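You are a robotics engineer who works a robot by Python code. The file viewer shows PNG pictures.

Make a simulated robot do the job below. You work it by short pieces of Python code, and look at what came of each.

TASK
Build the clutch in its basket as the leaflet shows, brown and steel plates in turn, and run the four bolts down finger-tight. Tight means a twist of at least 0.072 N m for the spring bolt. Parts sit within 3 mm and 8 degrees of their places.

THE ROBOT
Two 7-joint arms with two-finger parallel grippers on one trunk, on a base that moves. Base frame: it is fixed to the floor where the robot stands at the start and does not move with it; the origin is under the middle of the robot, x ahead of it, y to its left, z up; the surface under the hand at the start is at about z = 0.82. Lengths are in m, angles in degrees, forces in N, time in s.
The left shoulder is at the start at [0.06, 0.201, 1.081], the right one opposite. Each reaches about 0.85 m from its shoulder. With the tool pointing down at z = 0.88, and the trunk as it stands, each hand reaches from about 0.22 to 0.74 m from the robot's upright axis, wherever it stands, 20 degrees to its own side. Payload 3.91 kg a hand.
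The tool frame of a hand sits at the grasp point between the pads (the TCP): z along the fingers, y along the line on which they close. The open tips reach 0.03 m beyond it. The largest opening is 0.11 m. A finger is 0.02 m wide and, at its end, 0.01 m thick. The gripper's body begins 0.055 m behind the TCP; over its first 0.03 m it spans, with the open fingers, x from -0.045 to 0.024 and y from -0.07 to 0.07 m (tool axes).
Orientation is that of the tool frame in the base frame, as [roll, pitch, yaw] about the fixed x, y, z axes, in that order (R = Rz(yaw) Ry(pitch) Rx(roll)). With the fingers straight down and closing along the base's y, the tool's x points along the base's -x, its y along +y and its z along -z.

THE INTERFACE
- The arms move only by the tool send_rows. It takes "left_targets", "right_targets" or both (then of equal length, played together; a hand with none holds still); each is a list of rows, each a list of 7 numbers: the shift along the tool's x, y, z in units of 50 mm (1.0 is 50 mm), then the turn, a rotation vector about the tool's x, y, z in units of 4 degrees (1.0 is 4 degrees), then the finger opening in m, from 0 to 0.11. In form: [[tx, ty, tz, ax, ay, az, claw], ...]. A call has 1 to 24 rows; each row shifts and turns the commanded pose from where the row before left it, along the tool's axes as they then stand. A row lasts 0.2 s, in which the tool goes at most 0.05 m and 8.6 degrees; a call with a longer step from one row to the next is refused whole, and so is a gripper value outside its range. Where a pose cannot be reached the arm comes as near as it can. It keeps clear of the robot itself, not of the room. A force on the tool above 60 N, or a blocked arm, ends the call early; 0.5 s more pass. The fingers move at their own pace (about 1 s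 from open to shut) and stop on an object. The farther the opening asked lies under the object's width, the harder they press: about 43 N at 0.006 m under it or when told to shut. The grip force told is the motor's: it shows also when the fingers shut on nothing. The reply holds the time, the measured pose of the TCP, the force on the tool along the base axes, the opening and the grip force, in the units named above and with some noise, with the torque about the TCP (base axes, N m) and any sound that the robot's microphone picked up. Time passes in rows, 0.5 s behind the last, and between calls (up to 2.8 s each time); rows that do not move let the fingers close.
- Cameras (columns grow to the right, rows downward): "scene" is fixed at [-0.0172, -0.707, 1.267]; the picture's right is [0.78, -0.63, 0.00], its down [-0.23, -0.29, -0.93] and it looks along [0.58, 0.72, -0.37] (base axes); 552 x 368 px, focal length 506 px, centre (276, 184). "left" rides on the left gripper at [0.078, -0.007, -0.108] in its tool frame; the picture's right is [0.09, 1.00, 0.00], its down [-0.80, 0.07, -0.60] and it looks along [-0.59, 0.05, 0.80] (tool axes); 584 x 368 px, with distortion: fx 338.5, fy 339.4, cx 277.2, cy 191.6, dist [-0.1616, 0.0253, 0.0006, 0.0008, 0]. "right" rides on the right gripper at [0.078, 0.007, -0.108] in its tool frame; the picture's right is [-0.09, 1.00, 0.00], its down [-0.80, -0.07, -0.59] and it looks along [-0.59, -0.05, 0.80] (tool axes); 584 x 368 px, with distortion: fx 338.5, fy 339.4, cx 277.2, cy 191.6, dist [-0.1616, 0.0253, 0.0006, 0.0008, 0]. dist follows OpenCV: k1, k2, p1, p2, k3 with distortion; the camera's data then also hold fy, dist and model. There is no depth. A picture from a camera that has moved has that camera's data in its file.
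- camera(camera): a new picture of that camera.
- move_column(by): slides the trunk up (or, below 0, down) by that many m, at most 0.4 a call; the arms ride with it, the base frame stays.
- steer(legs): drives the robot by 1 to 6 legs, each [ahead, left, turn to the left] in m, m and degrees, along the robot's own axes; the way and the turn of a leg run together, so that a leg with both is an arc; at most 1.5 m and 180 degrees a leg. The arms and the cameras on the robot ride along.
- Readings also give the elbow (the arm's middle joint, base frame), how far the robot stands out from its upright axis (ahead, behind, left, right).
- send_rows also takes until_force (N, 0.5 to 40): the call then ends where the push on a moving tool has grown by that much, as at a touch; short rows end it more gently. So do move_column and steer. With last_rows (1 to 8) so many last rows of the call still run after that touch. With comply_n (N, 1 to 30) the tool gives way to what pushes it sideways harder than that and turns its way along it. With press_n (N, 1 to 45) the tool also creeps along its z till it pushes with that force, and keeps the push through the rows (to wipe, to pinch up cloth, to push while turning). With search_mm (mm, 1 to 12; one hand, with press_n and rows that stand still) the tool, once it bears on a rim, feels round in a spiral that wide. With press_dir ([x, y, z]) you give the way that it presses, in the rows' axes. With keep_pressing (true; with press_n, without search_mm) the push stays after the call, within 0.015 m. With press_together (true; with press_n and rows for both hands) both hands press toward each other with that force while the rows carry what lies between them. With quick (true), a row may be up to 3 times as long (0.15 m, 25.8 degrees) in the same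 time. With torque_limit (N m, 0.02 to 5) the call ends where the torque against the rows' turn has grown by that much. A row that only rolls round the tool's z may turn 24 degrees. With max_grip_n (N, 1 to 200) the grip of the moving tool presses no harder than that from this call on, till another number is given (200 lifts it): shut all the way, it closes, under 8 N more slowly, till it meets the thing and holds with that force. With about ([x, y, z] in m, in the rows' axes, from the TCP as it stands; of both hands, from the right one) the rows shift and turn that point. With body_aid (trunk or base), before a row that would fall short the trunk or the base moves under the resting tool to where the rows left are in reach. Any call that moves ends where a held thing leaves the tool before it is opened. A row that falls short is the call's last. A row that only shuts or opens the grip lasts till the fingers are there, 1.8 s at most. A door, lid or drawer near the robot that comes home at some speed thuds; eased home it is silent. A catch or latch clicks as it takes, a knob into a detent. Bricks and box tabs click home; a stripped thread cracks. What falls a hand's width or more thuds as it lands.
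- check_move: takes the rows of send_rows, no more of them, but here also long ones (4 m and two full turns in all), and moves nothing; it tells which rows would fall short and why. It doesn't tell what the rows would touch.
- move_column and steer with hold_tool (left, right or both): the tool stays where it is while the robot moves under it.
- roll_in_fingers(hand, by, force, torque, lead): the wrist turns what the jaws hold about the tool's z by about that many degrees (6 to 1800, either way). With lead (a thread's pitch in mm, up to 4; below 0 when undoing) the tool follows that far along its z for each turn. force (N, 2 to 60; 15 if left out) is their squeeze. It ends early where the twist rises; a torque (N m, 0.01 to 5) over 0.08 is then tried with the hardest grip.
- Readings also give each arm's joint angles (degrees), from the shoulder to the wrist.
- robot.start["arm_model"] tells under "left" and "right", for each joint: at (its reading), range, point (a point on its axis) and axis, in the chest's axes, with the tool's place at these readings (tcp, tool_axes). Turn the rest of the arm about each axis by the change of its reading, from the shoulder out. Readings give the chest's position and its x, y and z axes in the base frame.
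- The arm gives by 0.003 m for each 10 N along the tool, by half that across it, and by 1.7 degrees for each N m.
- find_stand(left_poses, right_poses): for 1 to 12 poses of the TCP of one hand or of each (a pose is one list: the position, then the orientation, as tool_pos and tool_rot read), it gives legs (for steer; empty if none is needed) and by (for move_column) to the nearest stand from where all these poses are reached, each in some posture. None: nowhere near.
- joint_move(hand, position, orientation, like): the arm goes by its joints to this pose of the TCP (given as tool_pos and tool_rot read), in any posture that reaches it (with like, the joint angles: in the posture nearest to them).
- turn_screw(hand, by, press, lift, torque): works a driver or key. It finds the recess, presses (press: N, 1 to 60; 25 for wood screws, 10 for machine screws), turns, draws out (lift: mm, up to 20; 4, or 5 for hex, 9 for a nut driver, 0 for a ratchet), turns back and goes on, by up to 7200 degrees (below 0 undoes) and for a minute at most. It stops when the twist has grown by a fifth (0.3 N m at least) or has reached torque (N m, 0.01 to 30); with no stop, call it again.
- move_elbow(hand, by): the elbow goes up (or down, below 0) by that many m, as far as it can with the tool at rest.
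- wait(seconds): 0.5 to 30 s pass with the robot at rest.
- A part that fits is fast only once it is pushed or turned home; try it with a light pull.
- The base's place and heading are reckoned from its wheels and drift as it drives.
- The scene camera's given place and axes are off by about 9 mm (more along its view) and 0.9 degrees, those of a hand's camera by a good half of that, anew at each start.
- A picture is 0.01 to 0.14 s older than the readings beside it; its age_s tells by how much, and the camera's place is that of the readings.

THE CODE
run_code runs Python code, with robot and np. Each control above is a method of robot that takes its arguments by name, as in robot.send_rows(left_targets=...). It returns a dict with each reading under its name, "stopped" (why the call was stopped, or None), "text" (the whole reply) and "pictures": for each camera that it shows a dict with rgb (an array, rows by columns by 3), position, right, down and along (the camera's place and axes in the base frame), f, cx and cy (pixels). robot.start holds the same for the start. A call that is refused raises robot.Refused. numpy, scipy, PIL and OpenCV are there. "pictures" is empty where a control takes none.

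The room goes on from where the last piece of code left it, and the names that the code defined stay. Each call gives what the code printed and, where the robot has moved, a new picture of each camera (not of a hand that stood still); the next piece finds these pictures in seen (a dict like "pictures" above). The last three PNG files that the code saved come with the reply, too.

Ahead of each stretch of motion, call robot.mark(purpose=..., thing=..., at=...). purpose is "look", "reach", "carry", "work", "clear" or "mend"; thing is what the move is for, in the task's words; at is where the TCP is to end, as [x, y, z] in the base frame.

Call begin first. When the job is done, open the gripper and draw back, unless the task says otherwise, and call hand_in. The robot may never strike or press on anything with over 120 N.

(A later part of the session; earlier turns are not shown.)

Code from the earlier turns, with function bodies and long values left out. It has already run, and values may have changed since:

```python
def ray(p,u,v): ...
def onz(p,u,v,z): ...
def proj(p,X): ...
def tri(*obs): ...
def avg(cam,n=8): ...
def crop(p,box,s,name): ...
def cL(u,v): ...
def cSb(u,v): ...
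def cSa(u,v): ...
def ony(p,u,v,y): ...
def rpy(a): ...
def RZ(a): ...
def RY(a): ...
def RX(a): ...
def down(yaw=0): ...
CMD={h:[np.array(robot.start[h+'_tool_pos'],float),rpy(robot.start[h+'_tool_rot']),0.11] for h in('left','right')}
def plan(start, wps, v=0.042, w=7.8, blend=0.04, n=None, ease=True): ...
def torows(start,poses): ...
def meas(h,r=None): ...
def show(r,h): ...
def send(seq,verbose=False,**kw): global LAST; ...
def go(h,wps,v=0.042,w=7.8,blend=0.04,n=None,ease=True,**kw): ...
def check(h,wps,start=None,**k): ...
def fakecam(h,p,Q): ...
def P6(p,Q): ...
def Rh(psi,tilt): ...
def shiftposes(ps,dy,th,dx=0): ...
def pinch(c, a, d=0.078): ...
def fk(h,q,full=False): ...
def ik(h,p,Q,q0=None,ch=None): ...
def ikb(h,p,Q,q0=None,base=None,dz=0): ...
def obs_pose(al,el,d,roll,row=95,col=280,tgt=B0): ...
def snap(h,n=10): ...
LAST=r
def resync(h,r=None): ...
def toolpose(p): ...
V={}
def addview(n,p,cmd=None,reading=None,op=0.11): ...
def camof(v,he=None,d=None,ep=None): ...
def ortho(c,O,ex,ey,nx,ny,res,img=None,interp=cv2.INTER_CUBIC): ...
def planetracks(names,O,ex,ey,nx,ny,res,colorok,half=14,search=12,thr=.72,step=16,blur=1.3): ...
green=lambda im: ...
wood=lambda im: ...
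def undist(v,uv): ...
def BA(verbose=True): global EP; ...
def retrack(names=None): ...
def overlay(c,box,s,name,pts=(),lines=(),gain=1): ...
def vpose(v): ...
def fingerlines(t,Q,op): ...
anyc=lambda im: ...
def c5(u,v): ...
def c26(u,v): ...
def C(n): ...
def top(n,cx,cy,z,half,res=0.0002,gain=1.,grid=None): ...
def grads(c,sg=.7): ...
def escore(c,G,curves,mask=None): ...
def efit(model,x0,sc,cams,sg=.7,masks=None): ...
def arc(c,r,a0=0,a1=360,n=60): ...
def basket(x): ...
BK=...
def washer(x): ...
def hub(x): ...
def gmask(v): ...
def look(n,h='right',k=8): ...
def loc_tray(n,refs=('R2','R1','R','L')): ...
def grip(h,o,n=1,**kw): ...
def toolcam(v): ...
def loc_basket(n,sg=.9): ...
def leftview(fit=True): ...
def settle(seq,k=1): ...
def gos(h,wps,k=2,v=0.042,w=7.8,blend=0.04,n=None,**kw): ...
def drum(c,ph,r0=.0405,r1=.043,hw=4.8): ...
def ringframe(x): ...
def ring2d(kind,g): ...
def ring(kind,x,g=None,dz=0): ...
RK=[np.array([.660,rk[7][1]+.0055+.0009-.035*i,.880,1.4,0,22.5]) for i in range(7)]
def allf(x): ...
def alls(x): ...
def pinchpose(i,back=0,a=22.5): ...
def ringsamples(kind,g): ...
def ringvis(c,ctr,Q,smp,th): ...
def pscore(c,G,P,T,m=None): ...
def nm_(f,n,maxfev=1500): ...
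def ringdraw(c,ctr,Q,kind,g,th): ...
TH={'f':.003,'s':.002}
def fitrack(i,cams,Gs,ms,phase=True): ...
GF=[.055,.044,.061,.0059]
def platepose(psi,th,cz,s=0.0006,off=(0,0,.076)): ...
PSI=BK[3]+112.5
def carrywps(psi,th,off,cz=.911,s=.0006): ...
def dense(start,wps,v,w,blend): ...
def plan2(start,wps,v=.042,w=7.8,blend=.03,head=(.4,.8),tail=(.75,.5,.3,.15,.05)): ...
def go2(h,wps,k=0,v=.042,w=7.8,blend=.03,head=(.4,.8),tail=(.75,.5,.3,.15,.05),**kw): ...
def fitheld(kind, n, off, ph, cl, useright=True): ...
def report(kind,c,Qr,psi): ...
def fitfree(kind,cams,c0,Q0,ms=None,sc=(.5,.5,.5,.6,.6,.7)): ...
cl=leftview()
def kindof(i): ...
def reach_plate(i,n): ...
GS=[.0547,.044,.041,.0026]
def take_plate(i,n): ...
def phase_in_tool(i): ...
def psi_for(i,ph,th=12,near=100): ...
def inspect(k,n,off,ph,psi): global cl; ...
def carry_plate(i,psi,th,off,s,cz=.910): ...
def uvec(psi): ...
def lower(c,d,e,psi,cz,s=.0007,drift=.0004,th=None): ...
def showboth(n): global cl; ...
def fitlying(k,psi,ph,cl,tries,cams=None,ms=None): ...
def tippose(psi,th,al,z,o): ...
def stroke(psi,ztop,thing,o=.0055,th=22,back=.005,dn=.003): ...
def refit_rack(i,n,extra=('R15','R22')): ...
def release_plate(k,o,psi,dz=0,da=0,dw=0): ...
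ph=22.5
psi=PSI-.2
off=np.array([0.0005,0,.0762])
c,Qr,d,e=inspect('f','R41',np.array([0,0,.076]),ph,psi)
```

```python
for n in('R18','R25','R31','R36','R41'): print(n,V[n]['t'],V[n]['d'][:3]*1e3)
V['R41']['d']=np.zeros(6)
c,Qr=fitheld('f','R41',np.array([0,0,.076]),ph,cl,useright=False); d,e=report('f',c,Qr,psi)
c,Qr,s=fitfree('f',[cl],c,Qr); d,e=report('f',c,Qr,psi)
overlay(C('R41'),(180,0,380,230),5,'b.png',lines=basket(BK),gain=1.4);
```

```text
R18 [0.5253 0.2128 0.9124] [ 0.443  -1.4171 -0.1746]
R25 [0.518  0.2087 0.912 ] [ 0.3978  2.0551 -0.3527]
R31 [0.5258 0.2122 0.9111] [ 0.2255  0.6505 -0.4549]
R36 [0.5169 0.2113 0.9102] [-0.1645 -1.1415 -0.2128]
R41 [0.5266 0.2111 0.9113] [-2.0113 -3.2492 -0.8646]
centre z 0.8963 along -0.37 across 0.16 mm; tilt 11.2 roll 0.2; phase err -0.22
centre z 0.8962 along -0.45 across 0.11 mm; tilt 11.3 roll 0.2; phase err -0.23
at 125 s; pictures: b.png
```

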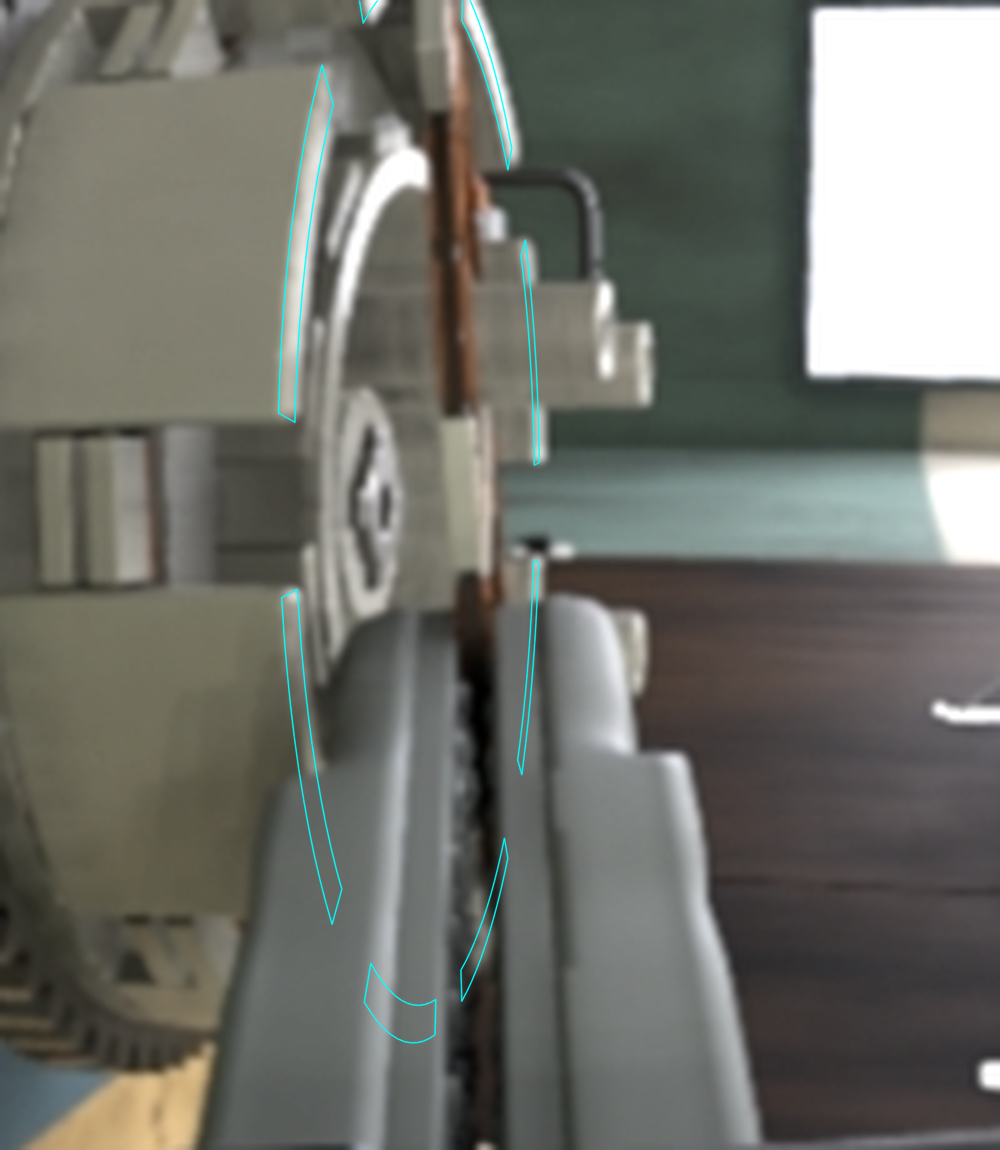

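```python
def inspect(k,n,off,ph,psi):
    global cl
    look(n); cl=leftview(); V[n]['d'][2]=-.0005
    c,Qr=fitheld(k,n,off,ph,cl,useright=False); c,Qr,s=fitfree(k,[cl],c,Qr,sc=(.3,.3,.3,.3,.3,.4)); d,e=report(k,c,Qr,psi); t,Q=vpose(V[n]); print('in tool',Q.inv().apply(c-t))
    overlay(cl,(170,0,350,160),6,'a.png',lines=ringdraw(cl,c,Qr,k,GF if k=='f' else GS,TH[k])); return c,Qr,d,e
r=release_plate('f',.006,psi,-.0006,.0004,0); showboth('R42')
```

```text
right t 126.9 pos [0.5325 0.1846 0.916 ] err mm [-1.5  0.   1.7] rot err [ 0.  -0.1  0.1] F [-0.6, 0.0, 0.8] T [0.01, 0.01, 0.01] open 0.0058 grip 0.0 q [2.9, 59.8, -21.5, 90.4, 88.2, 77.3, -62.9] stopped None
["right joints allow a turn about the tool's z of: [230.0, -110.0]"]
at 127 s; pictures: scene, right, a.png, b.png
```

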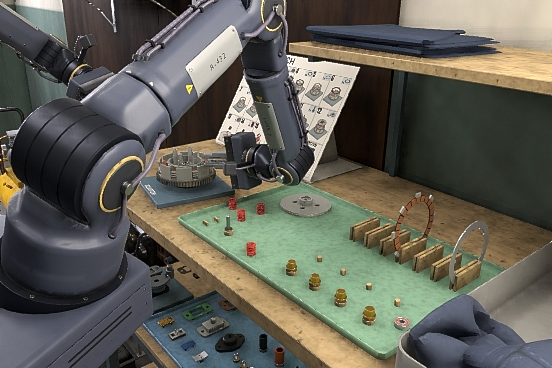

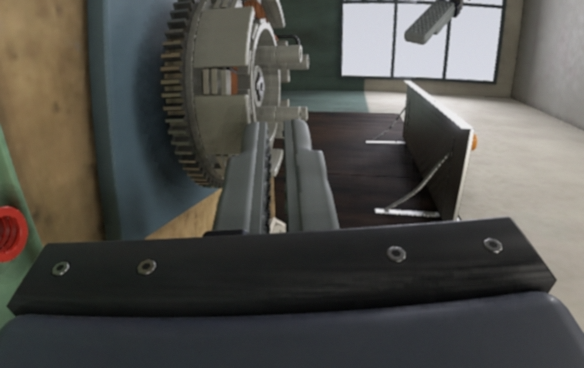

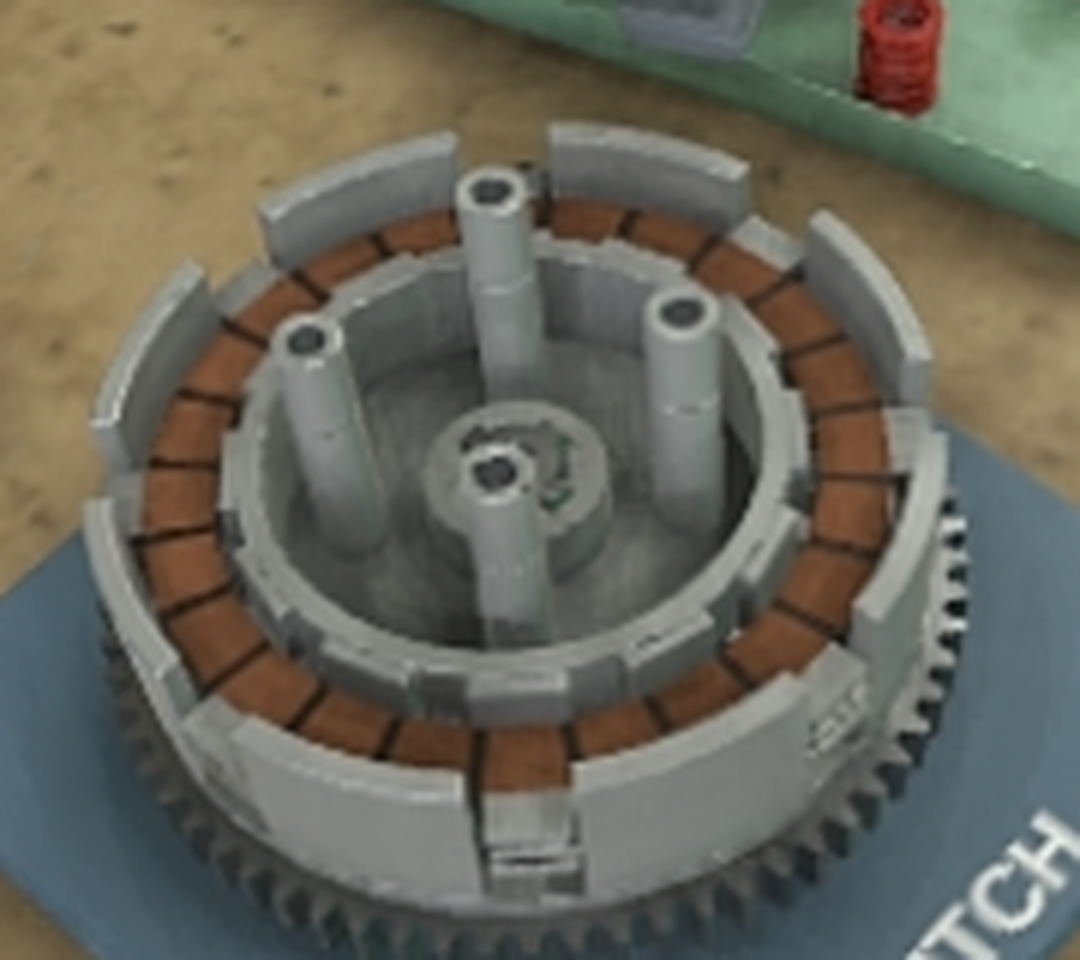

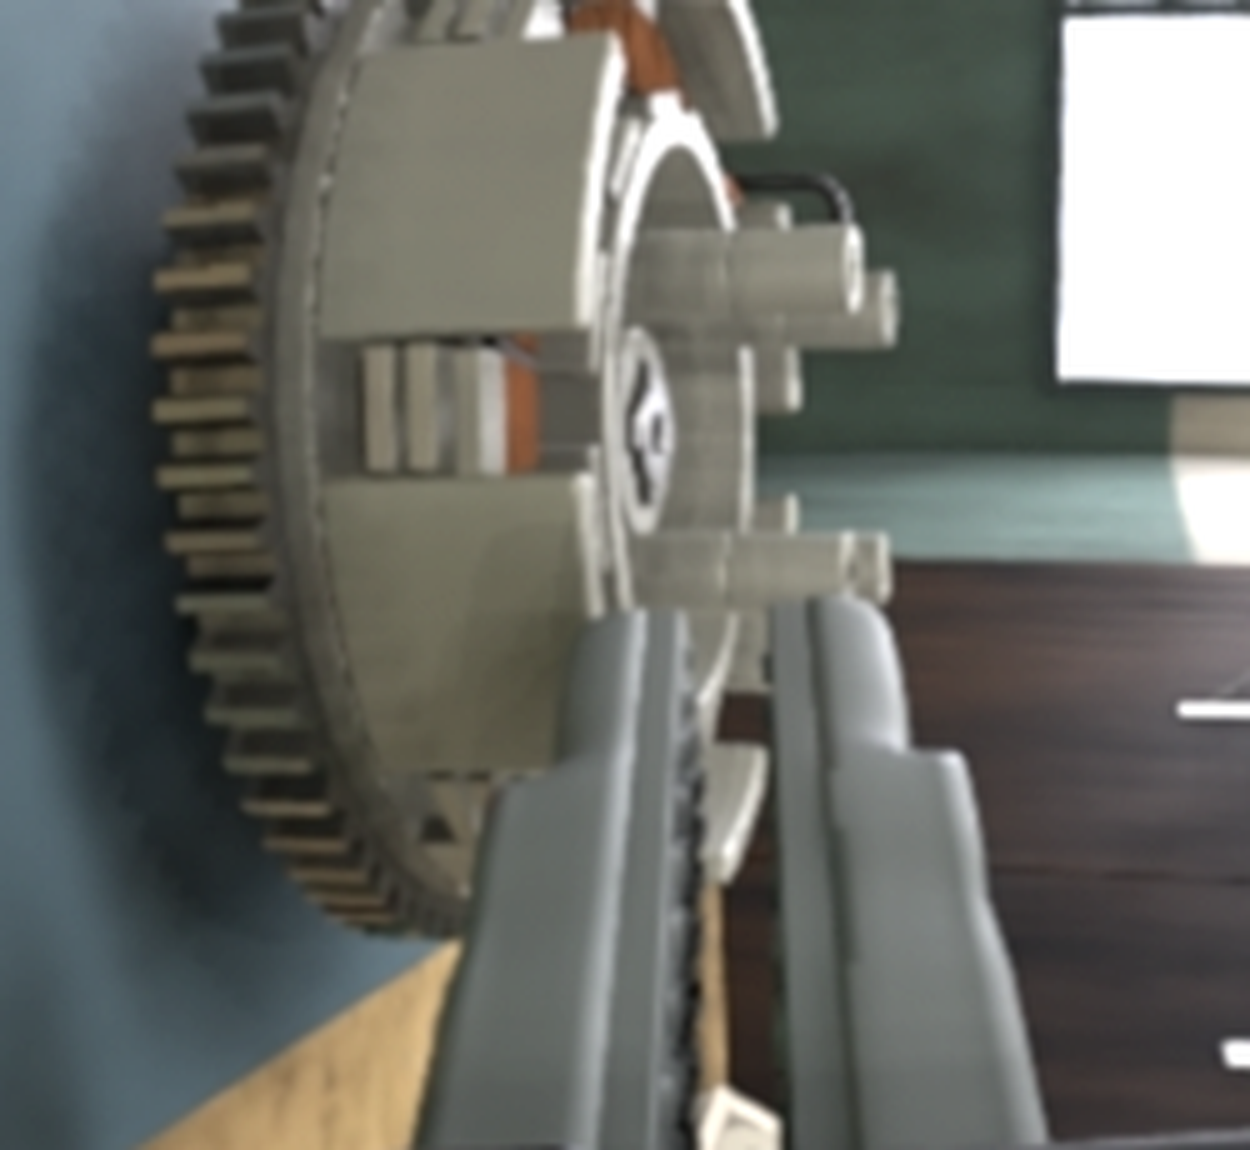

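```python
CMD['right'][0]=CMD['right'][0]+[-.0006,0,.0003]
print('bin rim',tri((C('S'),398,338),(C('R'),165,62)))
RK[6][5]=0.
pg,Qg=pinchpose(6,0,15); check('right',[(pinchpose(6,.055,15)[0],Qg,.018),(pg,Qg,.018)])
reach_plate(6,'R43'); refit_rack(6,'R43',('R22','R33')); print(LAST['right_elbow'])
```

```text
bin rim (array([ 0.3967, -0.406 ,  0.8816]), [0.0118, 0.0118])
every row is in reach
clearance to racks 0.021 rows 18
right t 130.9 pos [ 0.6464 -0.3395  0.9659] err mm [0.4 0.1 1.6] rot err [-0.1 -0.   0.1] F [-0.4, -0.1, 0.5] T [-0.01, -0.01, 0.01] open 0.0179 grip 0.0 q [11.1, 38.2, -64.6, 82.9, 43.2, 51.2, -53.8] stopped None
["right joints allow a turn about the tool's z of: [240.0, -180.0]"]
few tracks 0
6 [ 0.6692 -0.3391  0.8775  1.5063 -0.0694 -0.5986]
in tool [0.     0.0003 0.0909]
[0.3962, -0.1467, 1.3187]
at 131 s; pictures: scene, right, a.png
```

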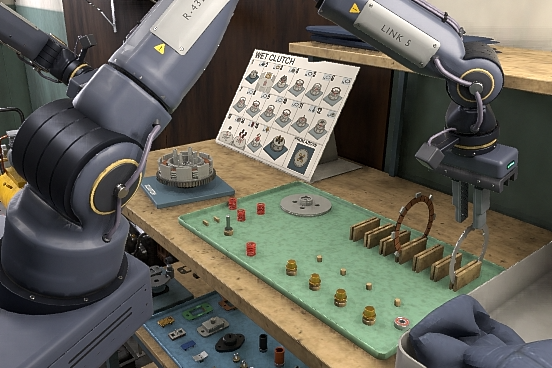

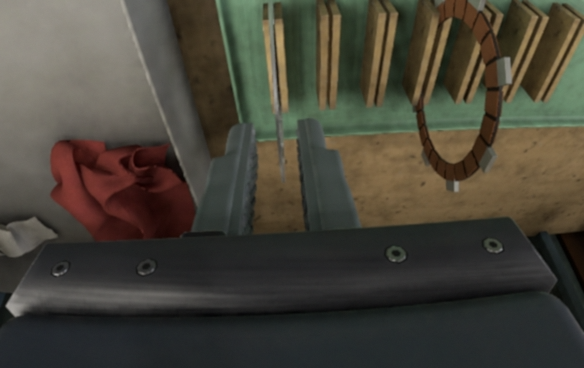

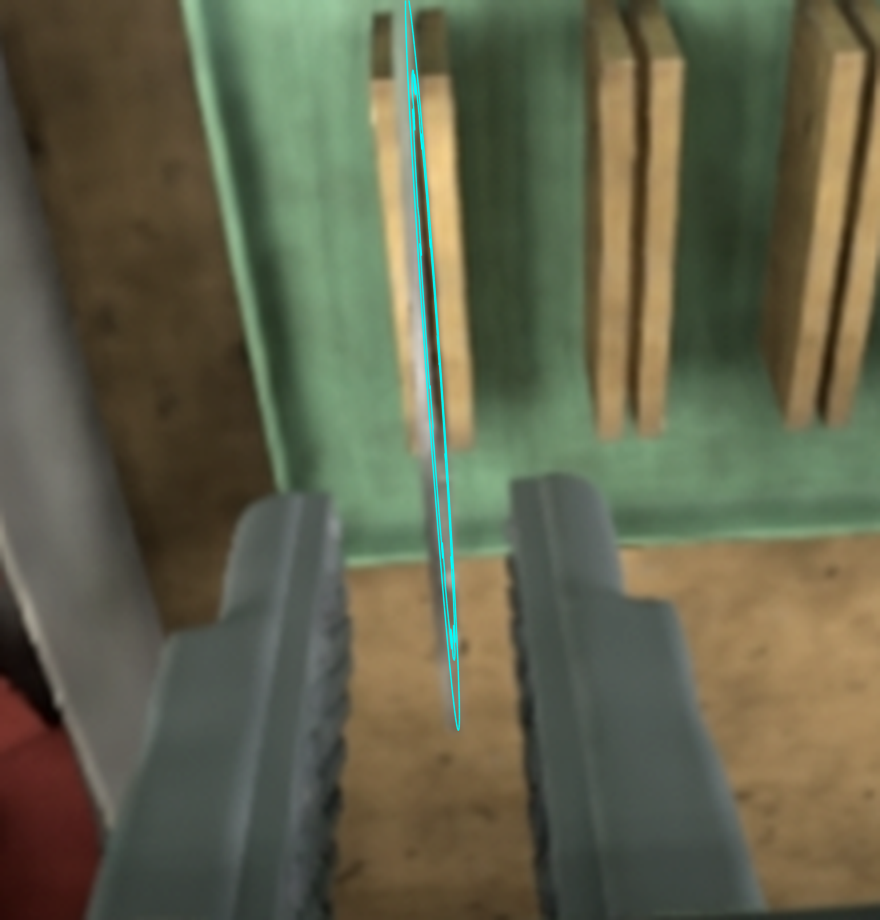

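```python
RK[6][5]=0.
take_plate(6,'R44'); ph=phase_in_tool(6); psi=psi_for(6,ph); print(ph,psi); off=np.array([0.0004,0,.0766])
carry_plate(6,psi,10.5,off,.0004)
c,Qr,d,e=inspect('s','R45',off,ph,psi); print(LAST['right_elbow'])
```

```text
right t 132.7 pos [ 0.6508 -0.3394  0.9521] err mm [1.2 0.1 1.2] rot err [ 0.3 -0.1  0.2] F [0.0, 0.1, 0.3] T [-0.01, 0.0, -0.01] open 0.0132 grip 0.0 q [13.0, 39.5, -62.7, 82.5, 44.5, 50.1, -54.5] stopped None
["right joints allow a turn about the tool's z of: [240.0, -180.0]"]
right t 133.3 pos [ 0.6504 -0.3397  0.952 ] err mm [ 0.8 -0.2  1.1] rot err [0.3 0.  0.2] F [0.1, 0.1, -0.4] T [-0.04, -0.01, 0.0] open 0.0008 grip 42.7 q [13.0, 39.5, -62.7, 82.5, 44.5, 50.2, -54.6] stopped None
["right joints allow a turn about the tool's z of: [240.0, -180.0]"]
14.999999999999972 95.00942055626274
clearance 0.024 22
right t 138.3 pos [0.5153 0.2078 0.9267] err mm [-1.9 -1.7  2.7] rot err [ 0.  -0.1  0.2] F [0.1, 0.1, -0.7] T [-0.01, 0.01, 0.0] open 0.0008 grip 43.1 q [-5.3, 58.9, -25.8, 98.7, 102.6, 75.8, -67.7] stopped None
["right joints allow a turn about the tool's z of: [240.0, -130.0]"]
centre z 0.9095 along -0.38 across 0.77 mm; tilt 10.9 roll -0.0; phase err 0.32
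in tool [-0.0005 -0.0008  0.0771]
[0.4202, -0.0284, 1.2498]
at 138 s; pictures: scene, right, a.png
```

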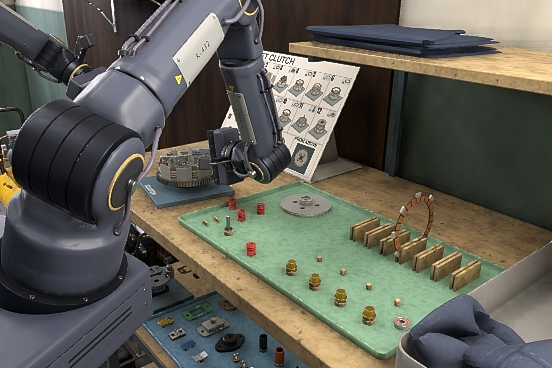

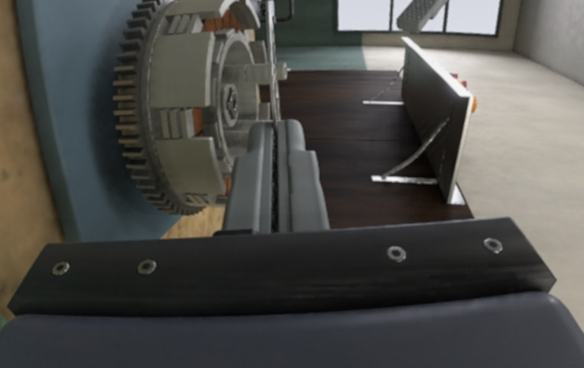

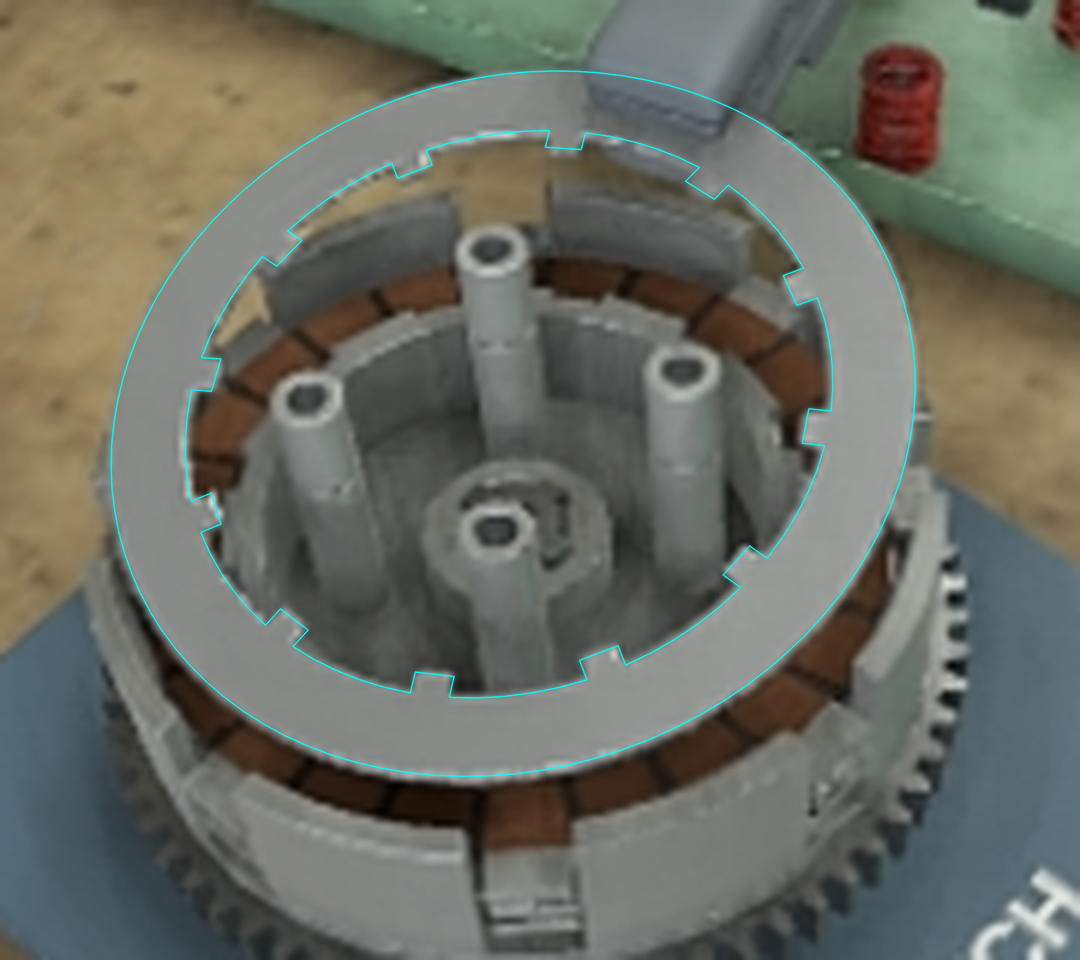

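```python
r=lower(c,d,e*.7,psi,.8954,s=.0005,drift=0)
c,Qr,d,e=inspect('s','R46',np.array([0,0,.0766]),ph,psi)
```

```text
right t 139.5 pos [0.5167 0.21   0.9113] err mm [-0.7 -0.4  1.4] rot err [-0.2 -0.1  0. ] F [0.7, -0.1, -0.9] T [-0.04, 0.02, 0.0] open 0.0008 grip 42.6 q [-4.6, 60.8, -25.2, 98.0, 103.6, 75.6, -69.1] stopped None
["right joints allow a turn about the tool's z of: [240.0, -130.0]"]
centre z 0.8949 along 0.04 across -0.94 mm; tilt 10.3 roll 0.2; phase err 0.06
in tool [-0.0009 -0.0011  0.0763]
at 139 s; pictures: scene, right, a.png
```

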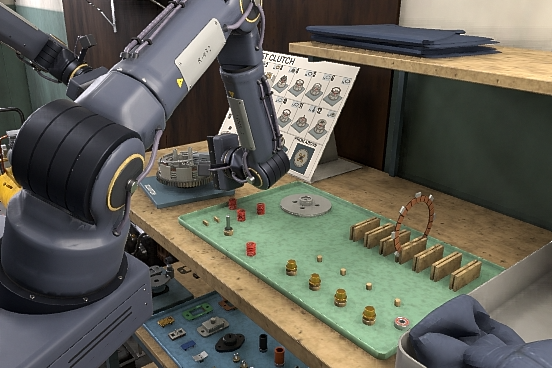

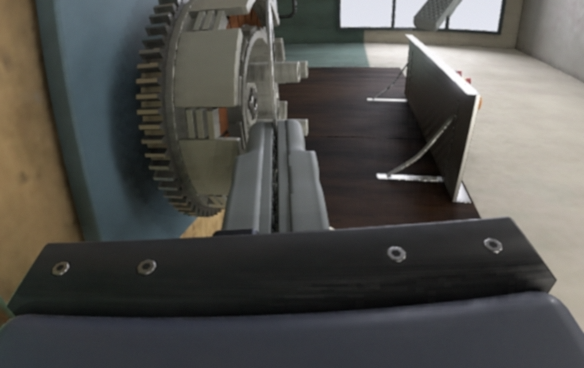

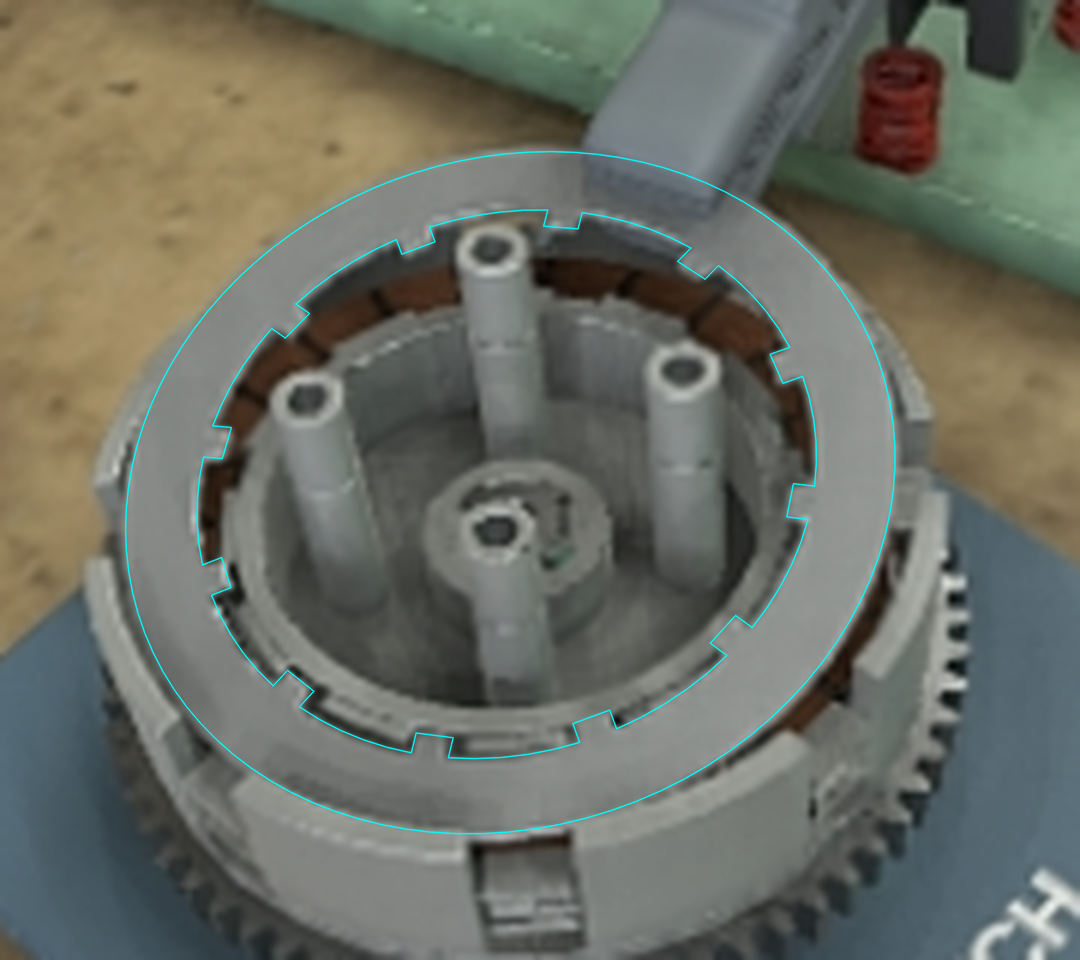

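```python
r=release_plate('s',.005,psi,.0003,0.0001,.0008); showboth('R47')
```

```text
right t 141.6 pos [0.52   0.1826 0.9163] err mm [ 1.1 -0.4  1. ] rot err [ 0.2 -0.3 -0.1] F [-0.5, 0.0, 0.4] T [0.0, -0.03, -0.01] open 0.0054 grip 0.0 q [-3.0, 59.2, -27.6, 99.9, 101.5, 78.9, -69.8] stopped None
["right joints allow a turn about the tool's z of: [240.0, -120.0]"]
at 142 s; pictures: scene, right, a.png, b.png
```

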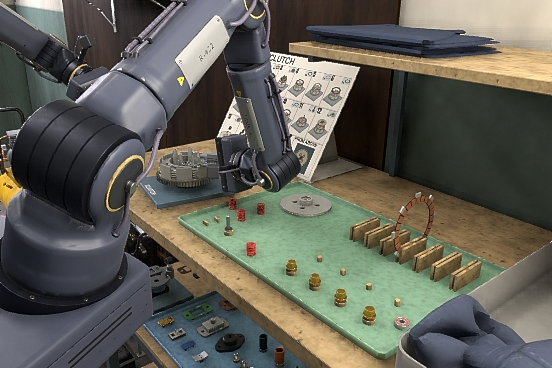

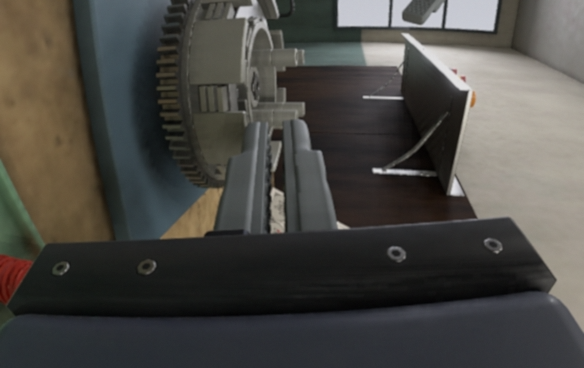

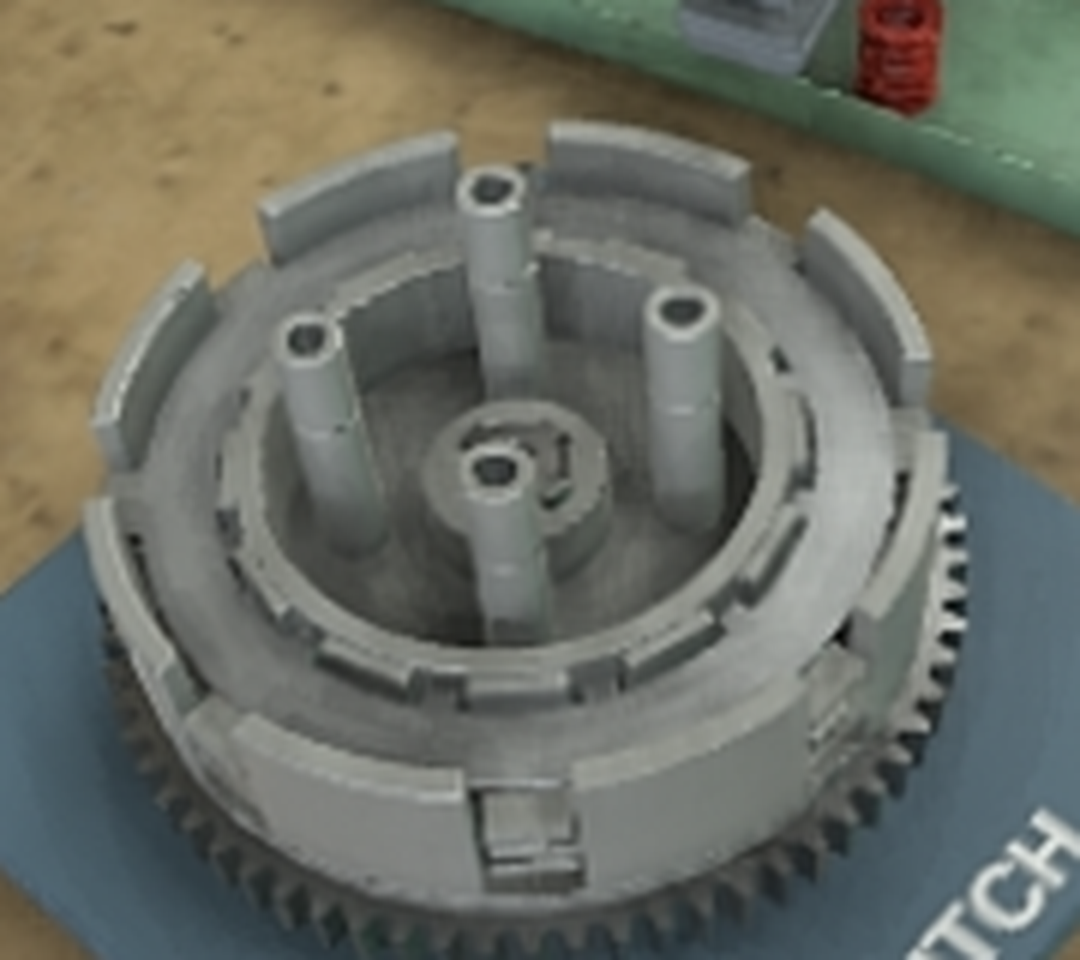

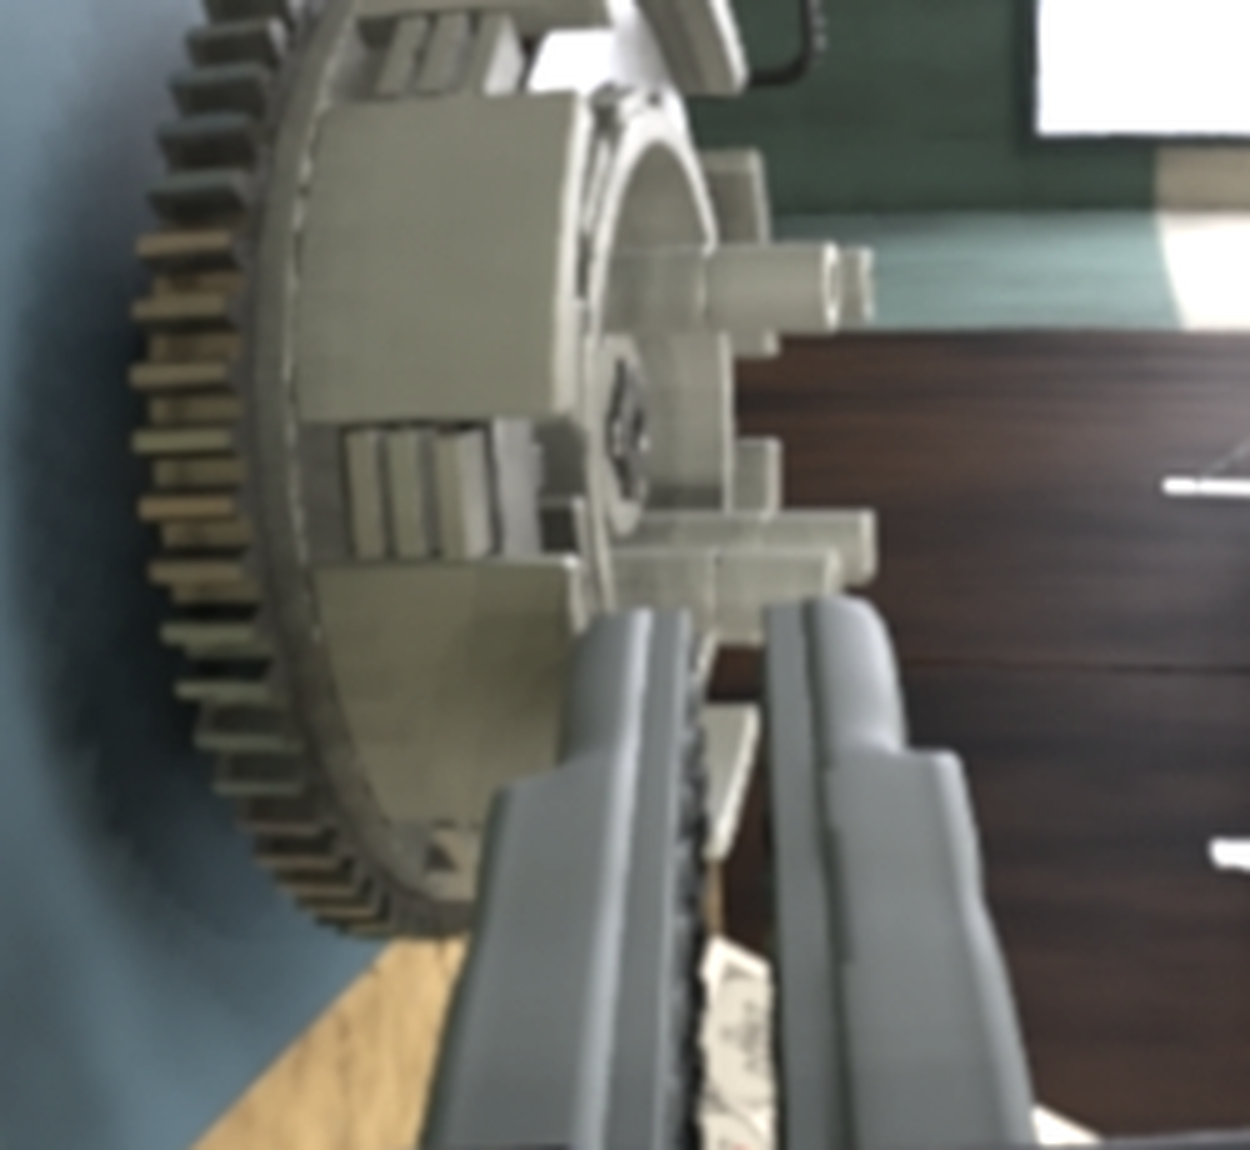

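```python
def circ(x): return [arc(x[:3],x[3],n=30),arc(x[:3],x[4],n=24)]
def mfit(model,x0,sc,nm): return efit(model,x0,sc,[C(n) for n in nm],masks=[gmask(V[n]) for n in nm])
sp0=[tri((C('L'),404/2.5,55/2.5),(C('R1'),*c26(697,65)),(C('R2'),*c26(1345,61)))[0],tri((C('L'),650/2.5,204/2.5),(C('R1'),*c26(854,284)))[0],tri((C('L'),647/2.5,293/2.5),(C('R1'),*c26(812,359)))[0],tri((C('L'),755/2.5,245/2.5),(C('R1'),*c26(925,350)),(C('L5'),*c5(852,62)))[0]]
SP=[mfit(circ,[*s,.0085,.0055],[.0004,.0004,.0005,.0003,.0003],nm) for s,nm in zip(sp0,(['L','R1','R2','S'],['L','R1','S','L4'],['L','R1','S','R2'],['L','R1','S','L4','L5']))]
print(np.array(SP))
pg,Qg=pinchpose(3,0,22.5); check('right',[(pinchpose(3,.055)[0],Qg,.018),(pg,Qg,.018)])
reach_plate(3,'R48'); refit_rack(3,'R48',('R15','R22','R28')); print(LAST['right_elbow'])
```

```text
[[ 0.4479 -0.0588  0.8429  0.0086  0.0054]
 [ 0.5144  0.0666  0.8393  0.0089  0.0052]
 [ 0.5643  0.0678  0.8444  0.0065  0.0064]
 [ 0.5304  0.123   0.843   0.0083  0.0054]]
every row is in reach
clearance to racks 0.032 rows 17
right t 145.5 pos [ 0.6325 -0.2368  0.9685] err mm [ 0.4 -1.4  1.2] rot err [0.2 0.2 0.1] F [-0.3, 0.9, -0.2] T [0.01, -0.02, 0.03] open 0.0172 grip 0.0 q [-11.7, 37.9, -74.1, 100.2, 54.5, 38.2, -56.5] stopped None
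["right joints allow a turn about the tool's z of: [240.0, -200.0]"]
few tracks 1
3 [ 0.6667 -0.2347  0.8841  1.3122 -0.7321  0.    ]
in tool [-0.      0.0004  0.0907]
[0.3573, -0.0862, 1.3449]
at 146 s; pictures: scene, right, a.png
```

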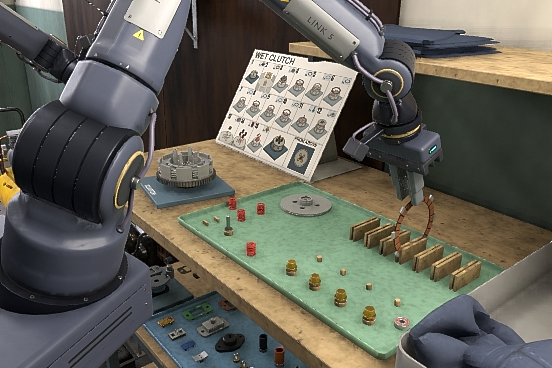

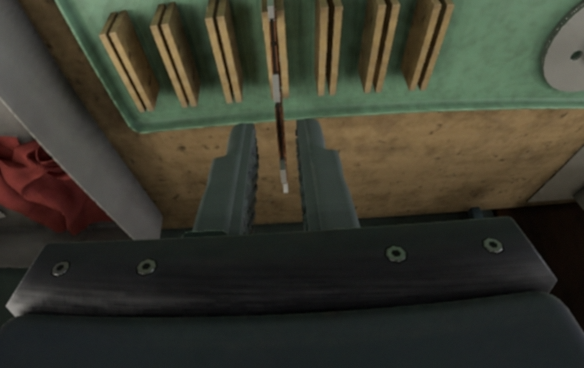

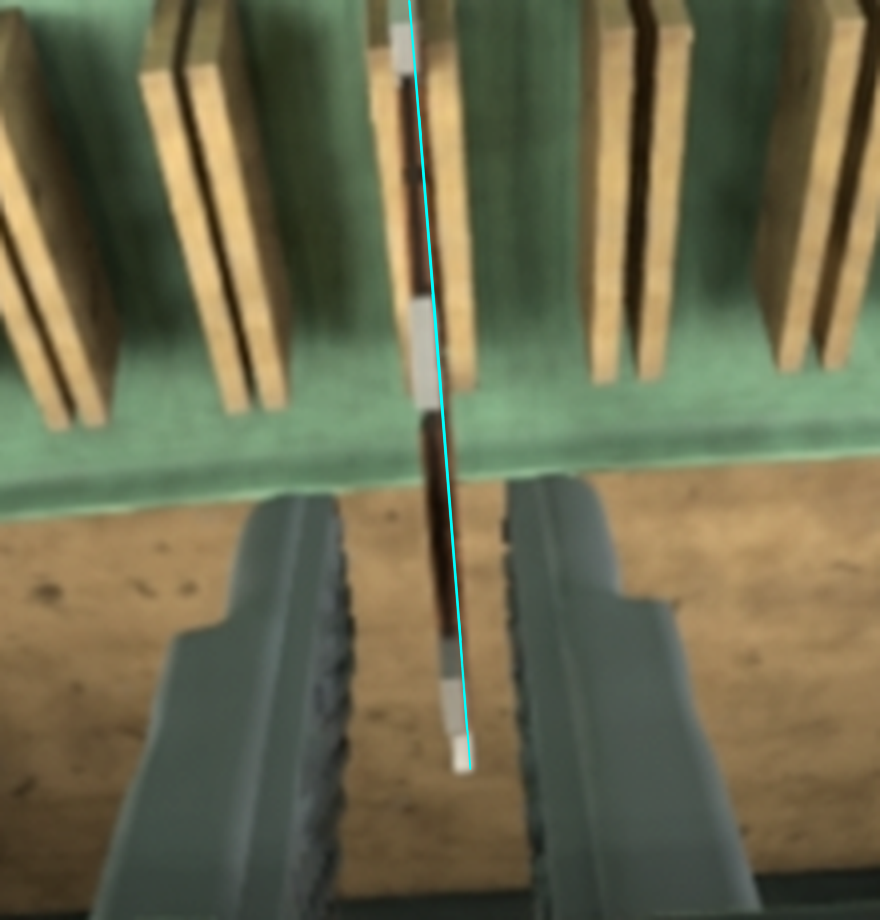

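```python
CMD['right'][0]=CMD['right'][0]+[.0003,-.0004,0]
take_plate(3,'R49'); ph=22.5; psi=PSI; off=np.array([0.0003,0,.0763])
carry_plate(3,psi,9.5,off,.0002)
c,Qr,d,e=inspect('f','R50',off,ph,psi); print(LAST['right_elbow'])
```

```text
right t 146.6 pos [ 0.6376 -0.236   0.9556] err mm [-0.  -1.3  1.3] rot err [ 0.  -0.2  0.1] F [0.2, -1.2, 0.3] T [0.0, 0.01, 0.0] open 0.0134 grip 0.0 q [-9.5, 39.1, -71.4, 99.8, 56.3, 36.5, -57.6] stopped None
["right joints allow a turn about the tool's z of: [240.0, -200.0]"]
right t 147.4 pos [ 0.6392 -0.2344  0.9552] err mm [1.6 0.3 0.9] rot err [ 0.  -0.2  0.1] F [0.0, -0.2, 0.7] T [-0.03, 0.0, 0.0] open 0.0019 grip 43.2 q [-9.5, 39.3, -71.5, 99.6, 56.2, 36.7, -57.3] stopped None
["right joints allow a turn about the tool's z of: [240.0, -200.0]"]
clearance 1 20
right t 151.9 pos [0.5263 0.2116 0.924 ] err mm [-0.7  0.6  1.4] rot err [ 0.  -0.2 -0. ] F [0.6, 0.3, -0.8] T [-0.04, 0.01, -0.01] open 0.0019 grip 42.8 q [-3.9, 61.9, -26.8, 90.3, 95.3, 80.7, -62.4] stopped None
["right joints allow a turn about the tool's z of: [230.0, -110.0]"]
centre z 0.9107 along 0.23 across 1.70 mm; tilt 9.7 roll 0.2; phase err -0.17
in tool [0.0006 0.0005 0.0761]
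[0.4257, -0.0224, 1.2362]
at 152 s; pictures: scene, right, a.png
```

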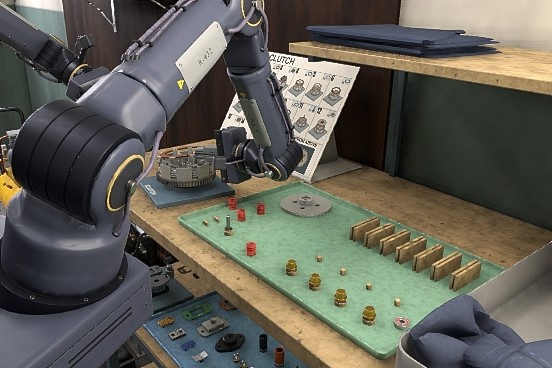

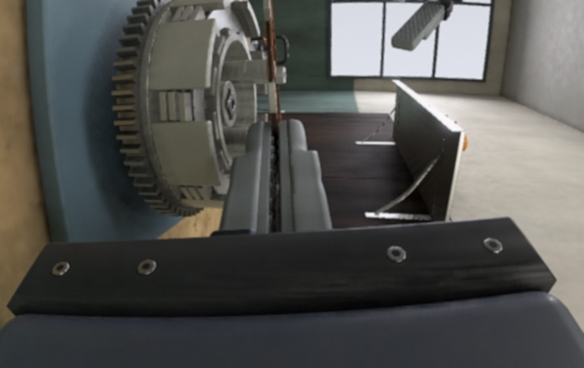

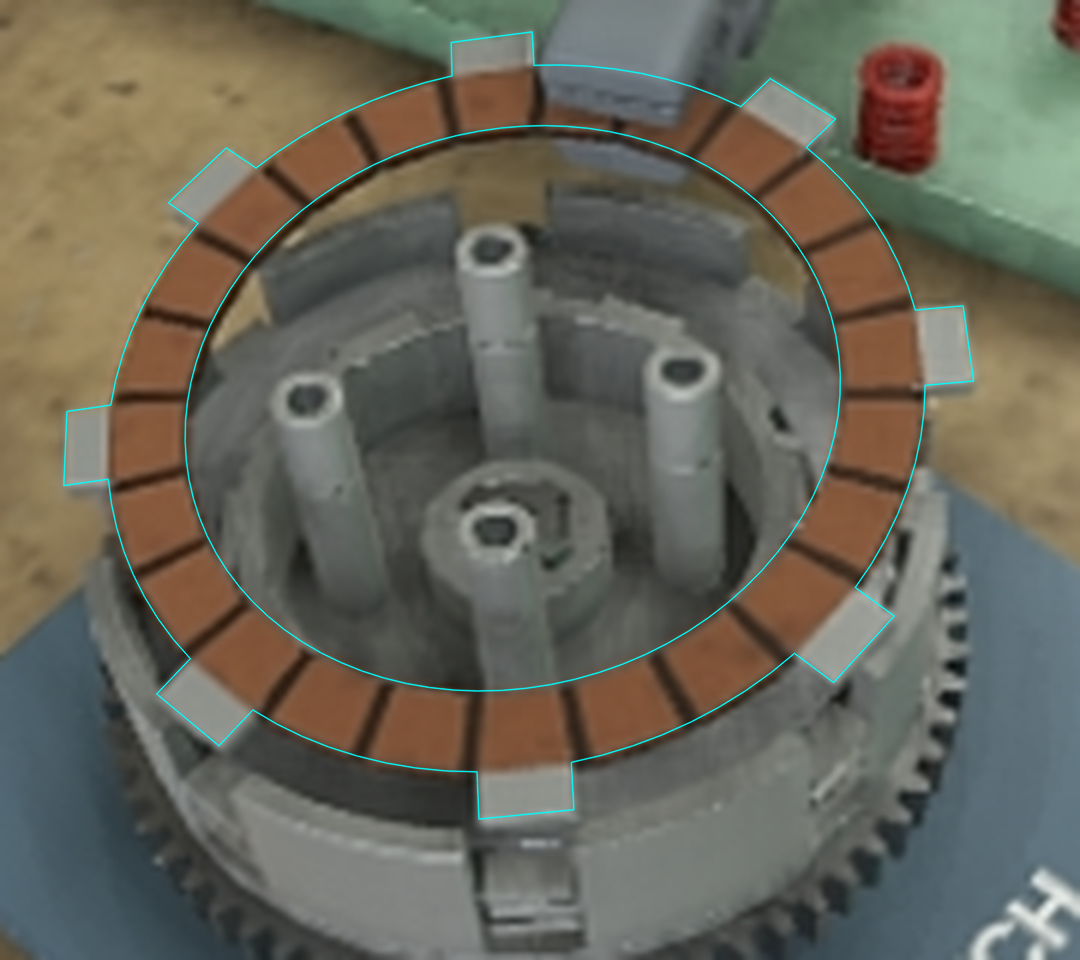

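```python
r=lower(c,d,e*.7,psi,.8968,s=.0004,drift=0)
c,Qr,d,e=inspect('f','R51',np.array([0.0004,0,.0762]),ph,psi)
```

```text
right t 153.2 pos [0.5262 0.2124 0.9108] err mm [-2.2  0.9  2.1] rot err [ 0.1 -0.3 -0.1] F [-0.4, 0.4, -1.0] T [-0.08, -0.01, -0.01] open 0.0019 grip 42.8 q [-2.9, 64.0, -26.2, 88.8, 95.5, 80.7, -63.2] stopped None
["right joints allow a turn about the tool's z of: [230.0, -110.0]"]
centre z 0.8966 along 0.44 across -0.39 mm; tilt 10.0 roll 0.3; phase err -0.08
in tool [0.0004 0.0002 0.0759]
at 153 s; pictures: scene, right, a.png
```

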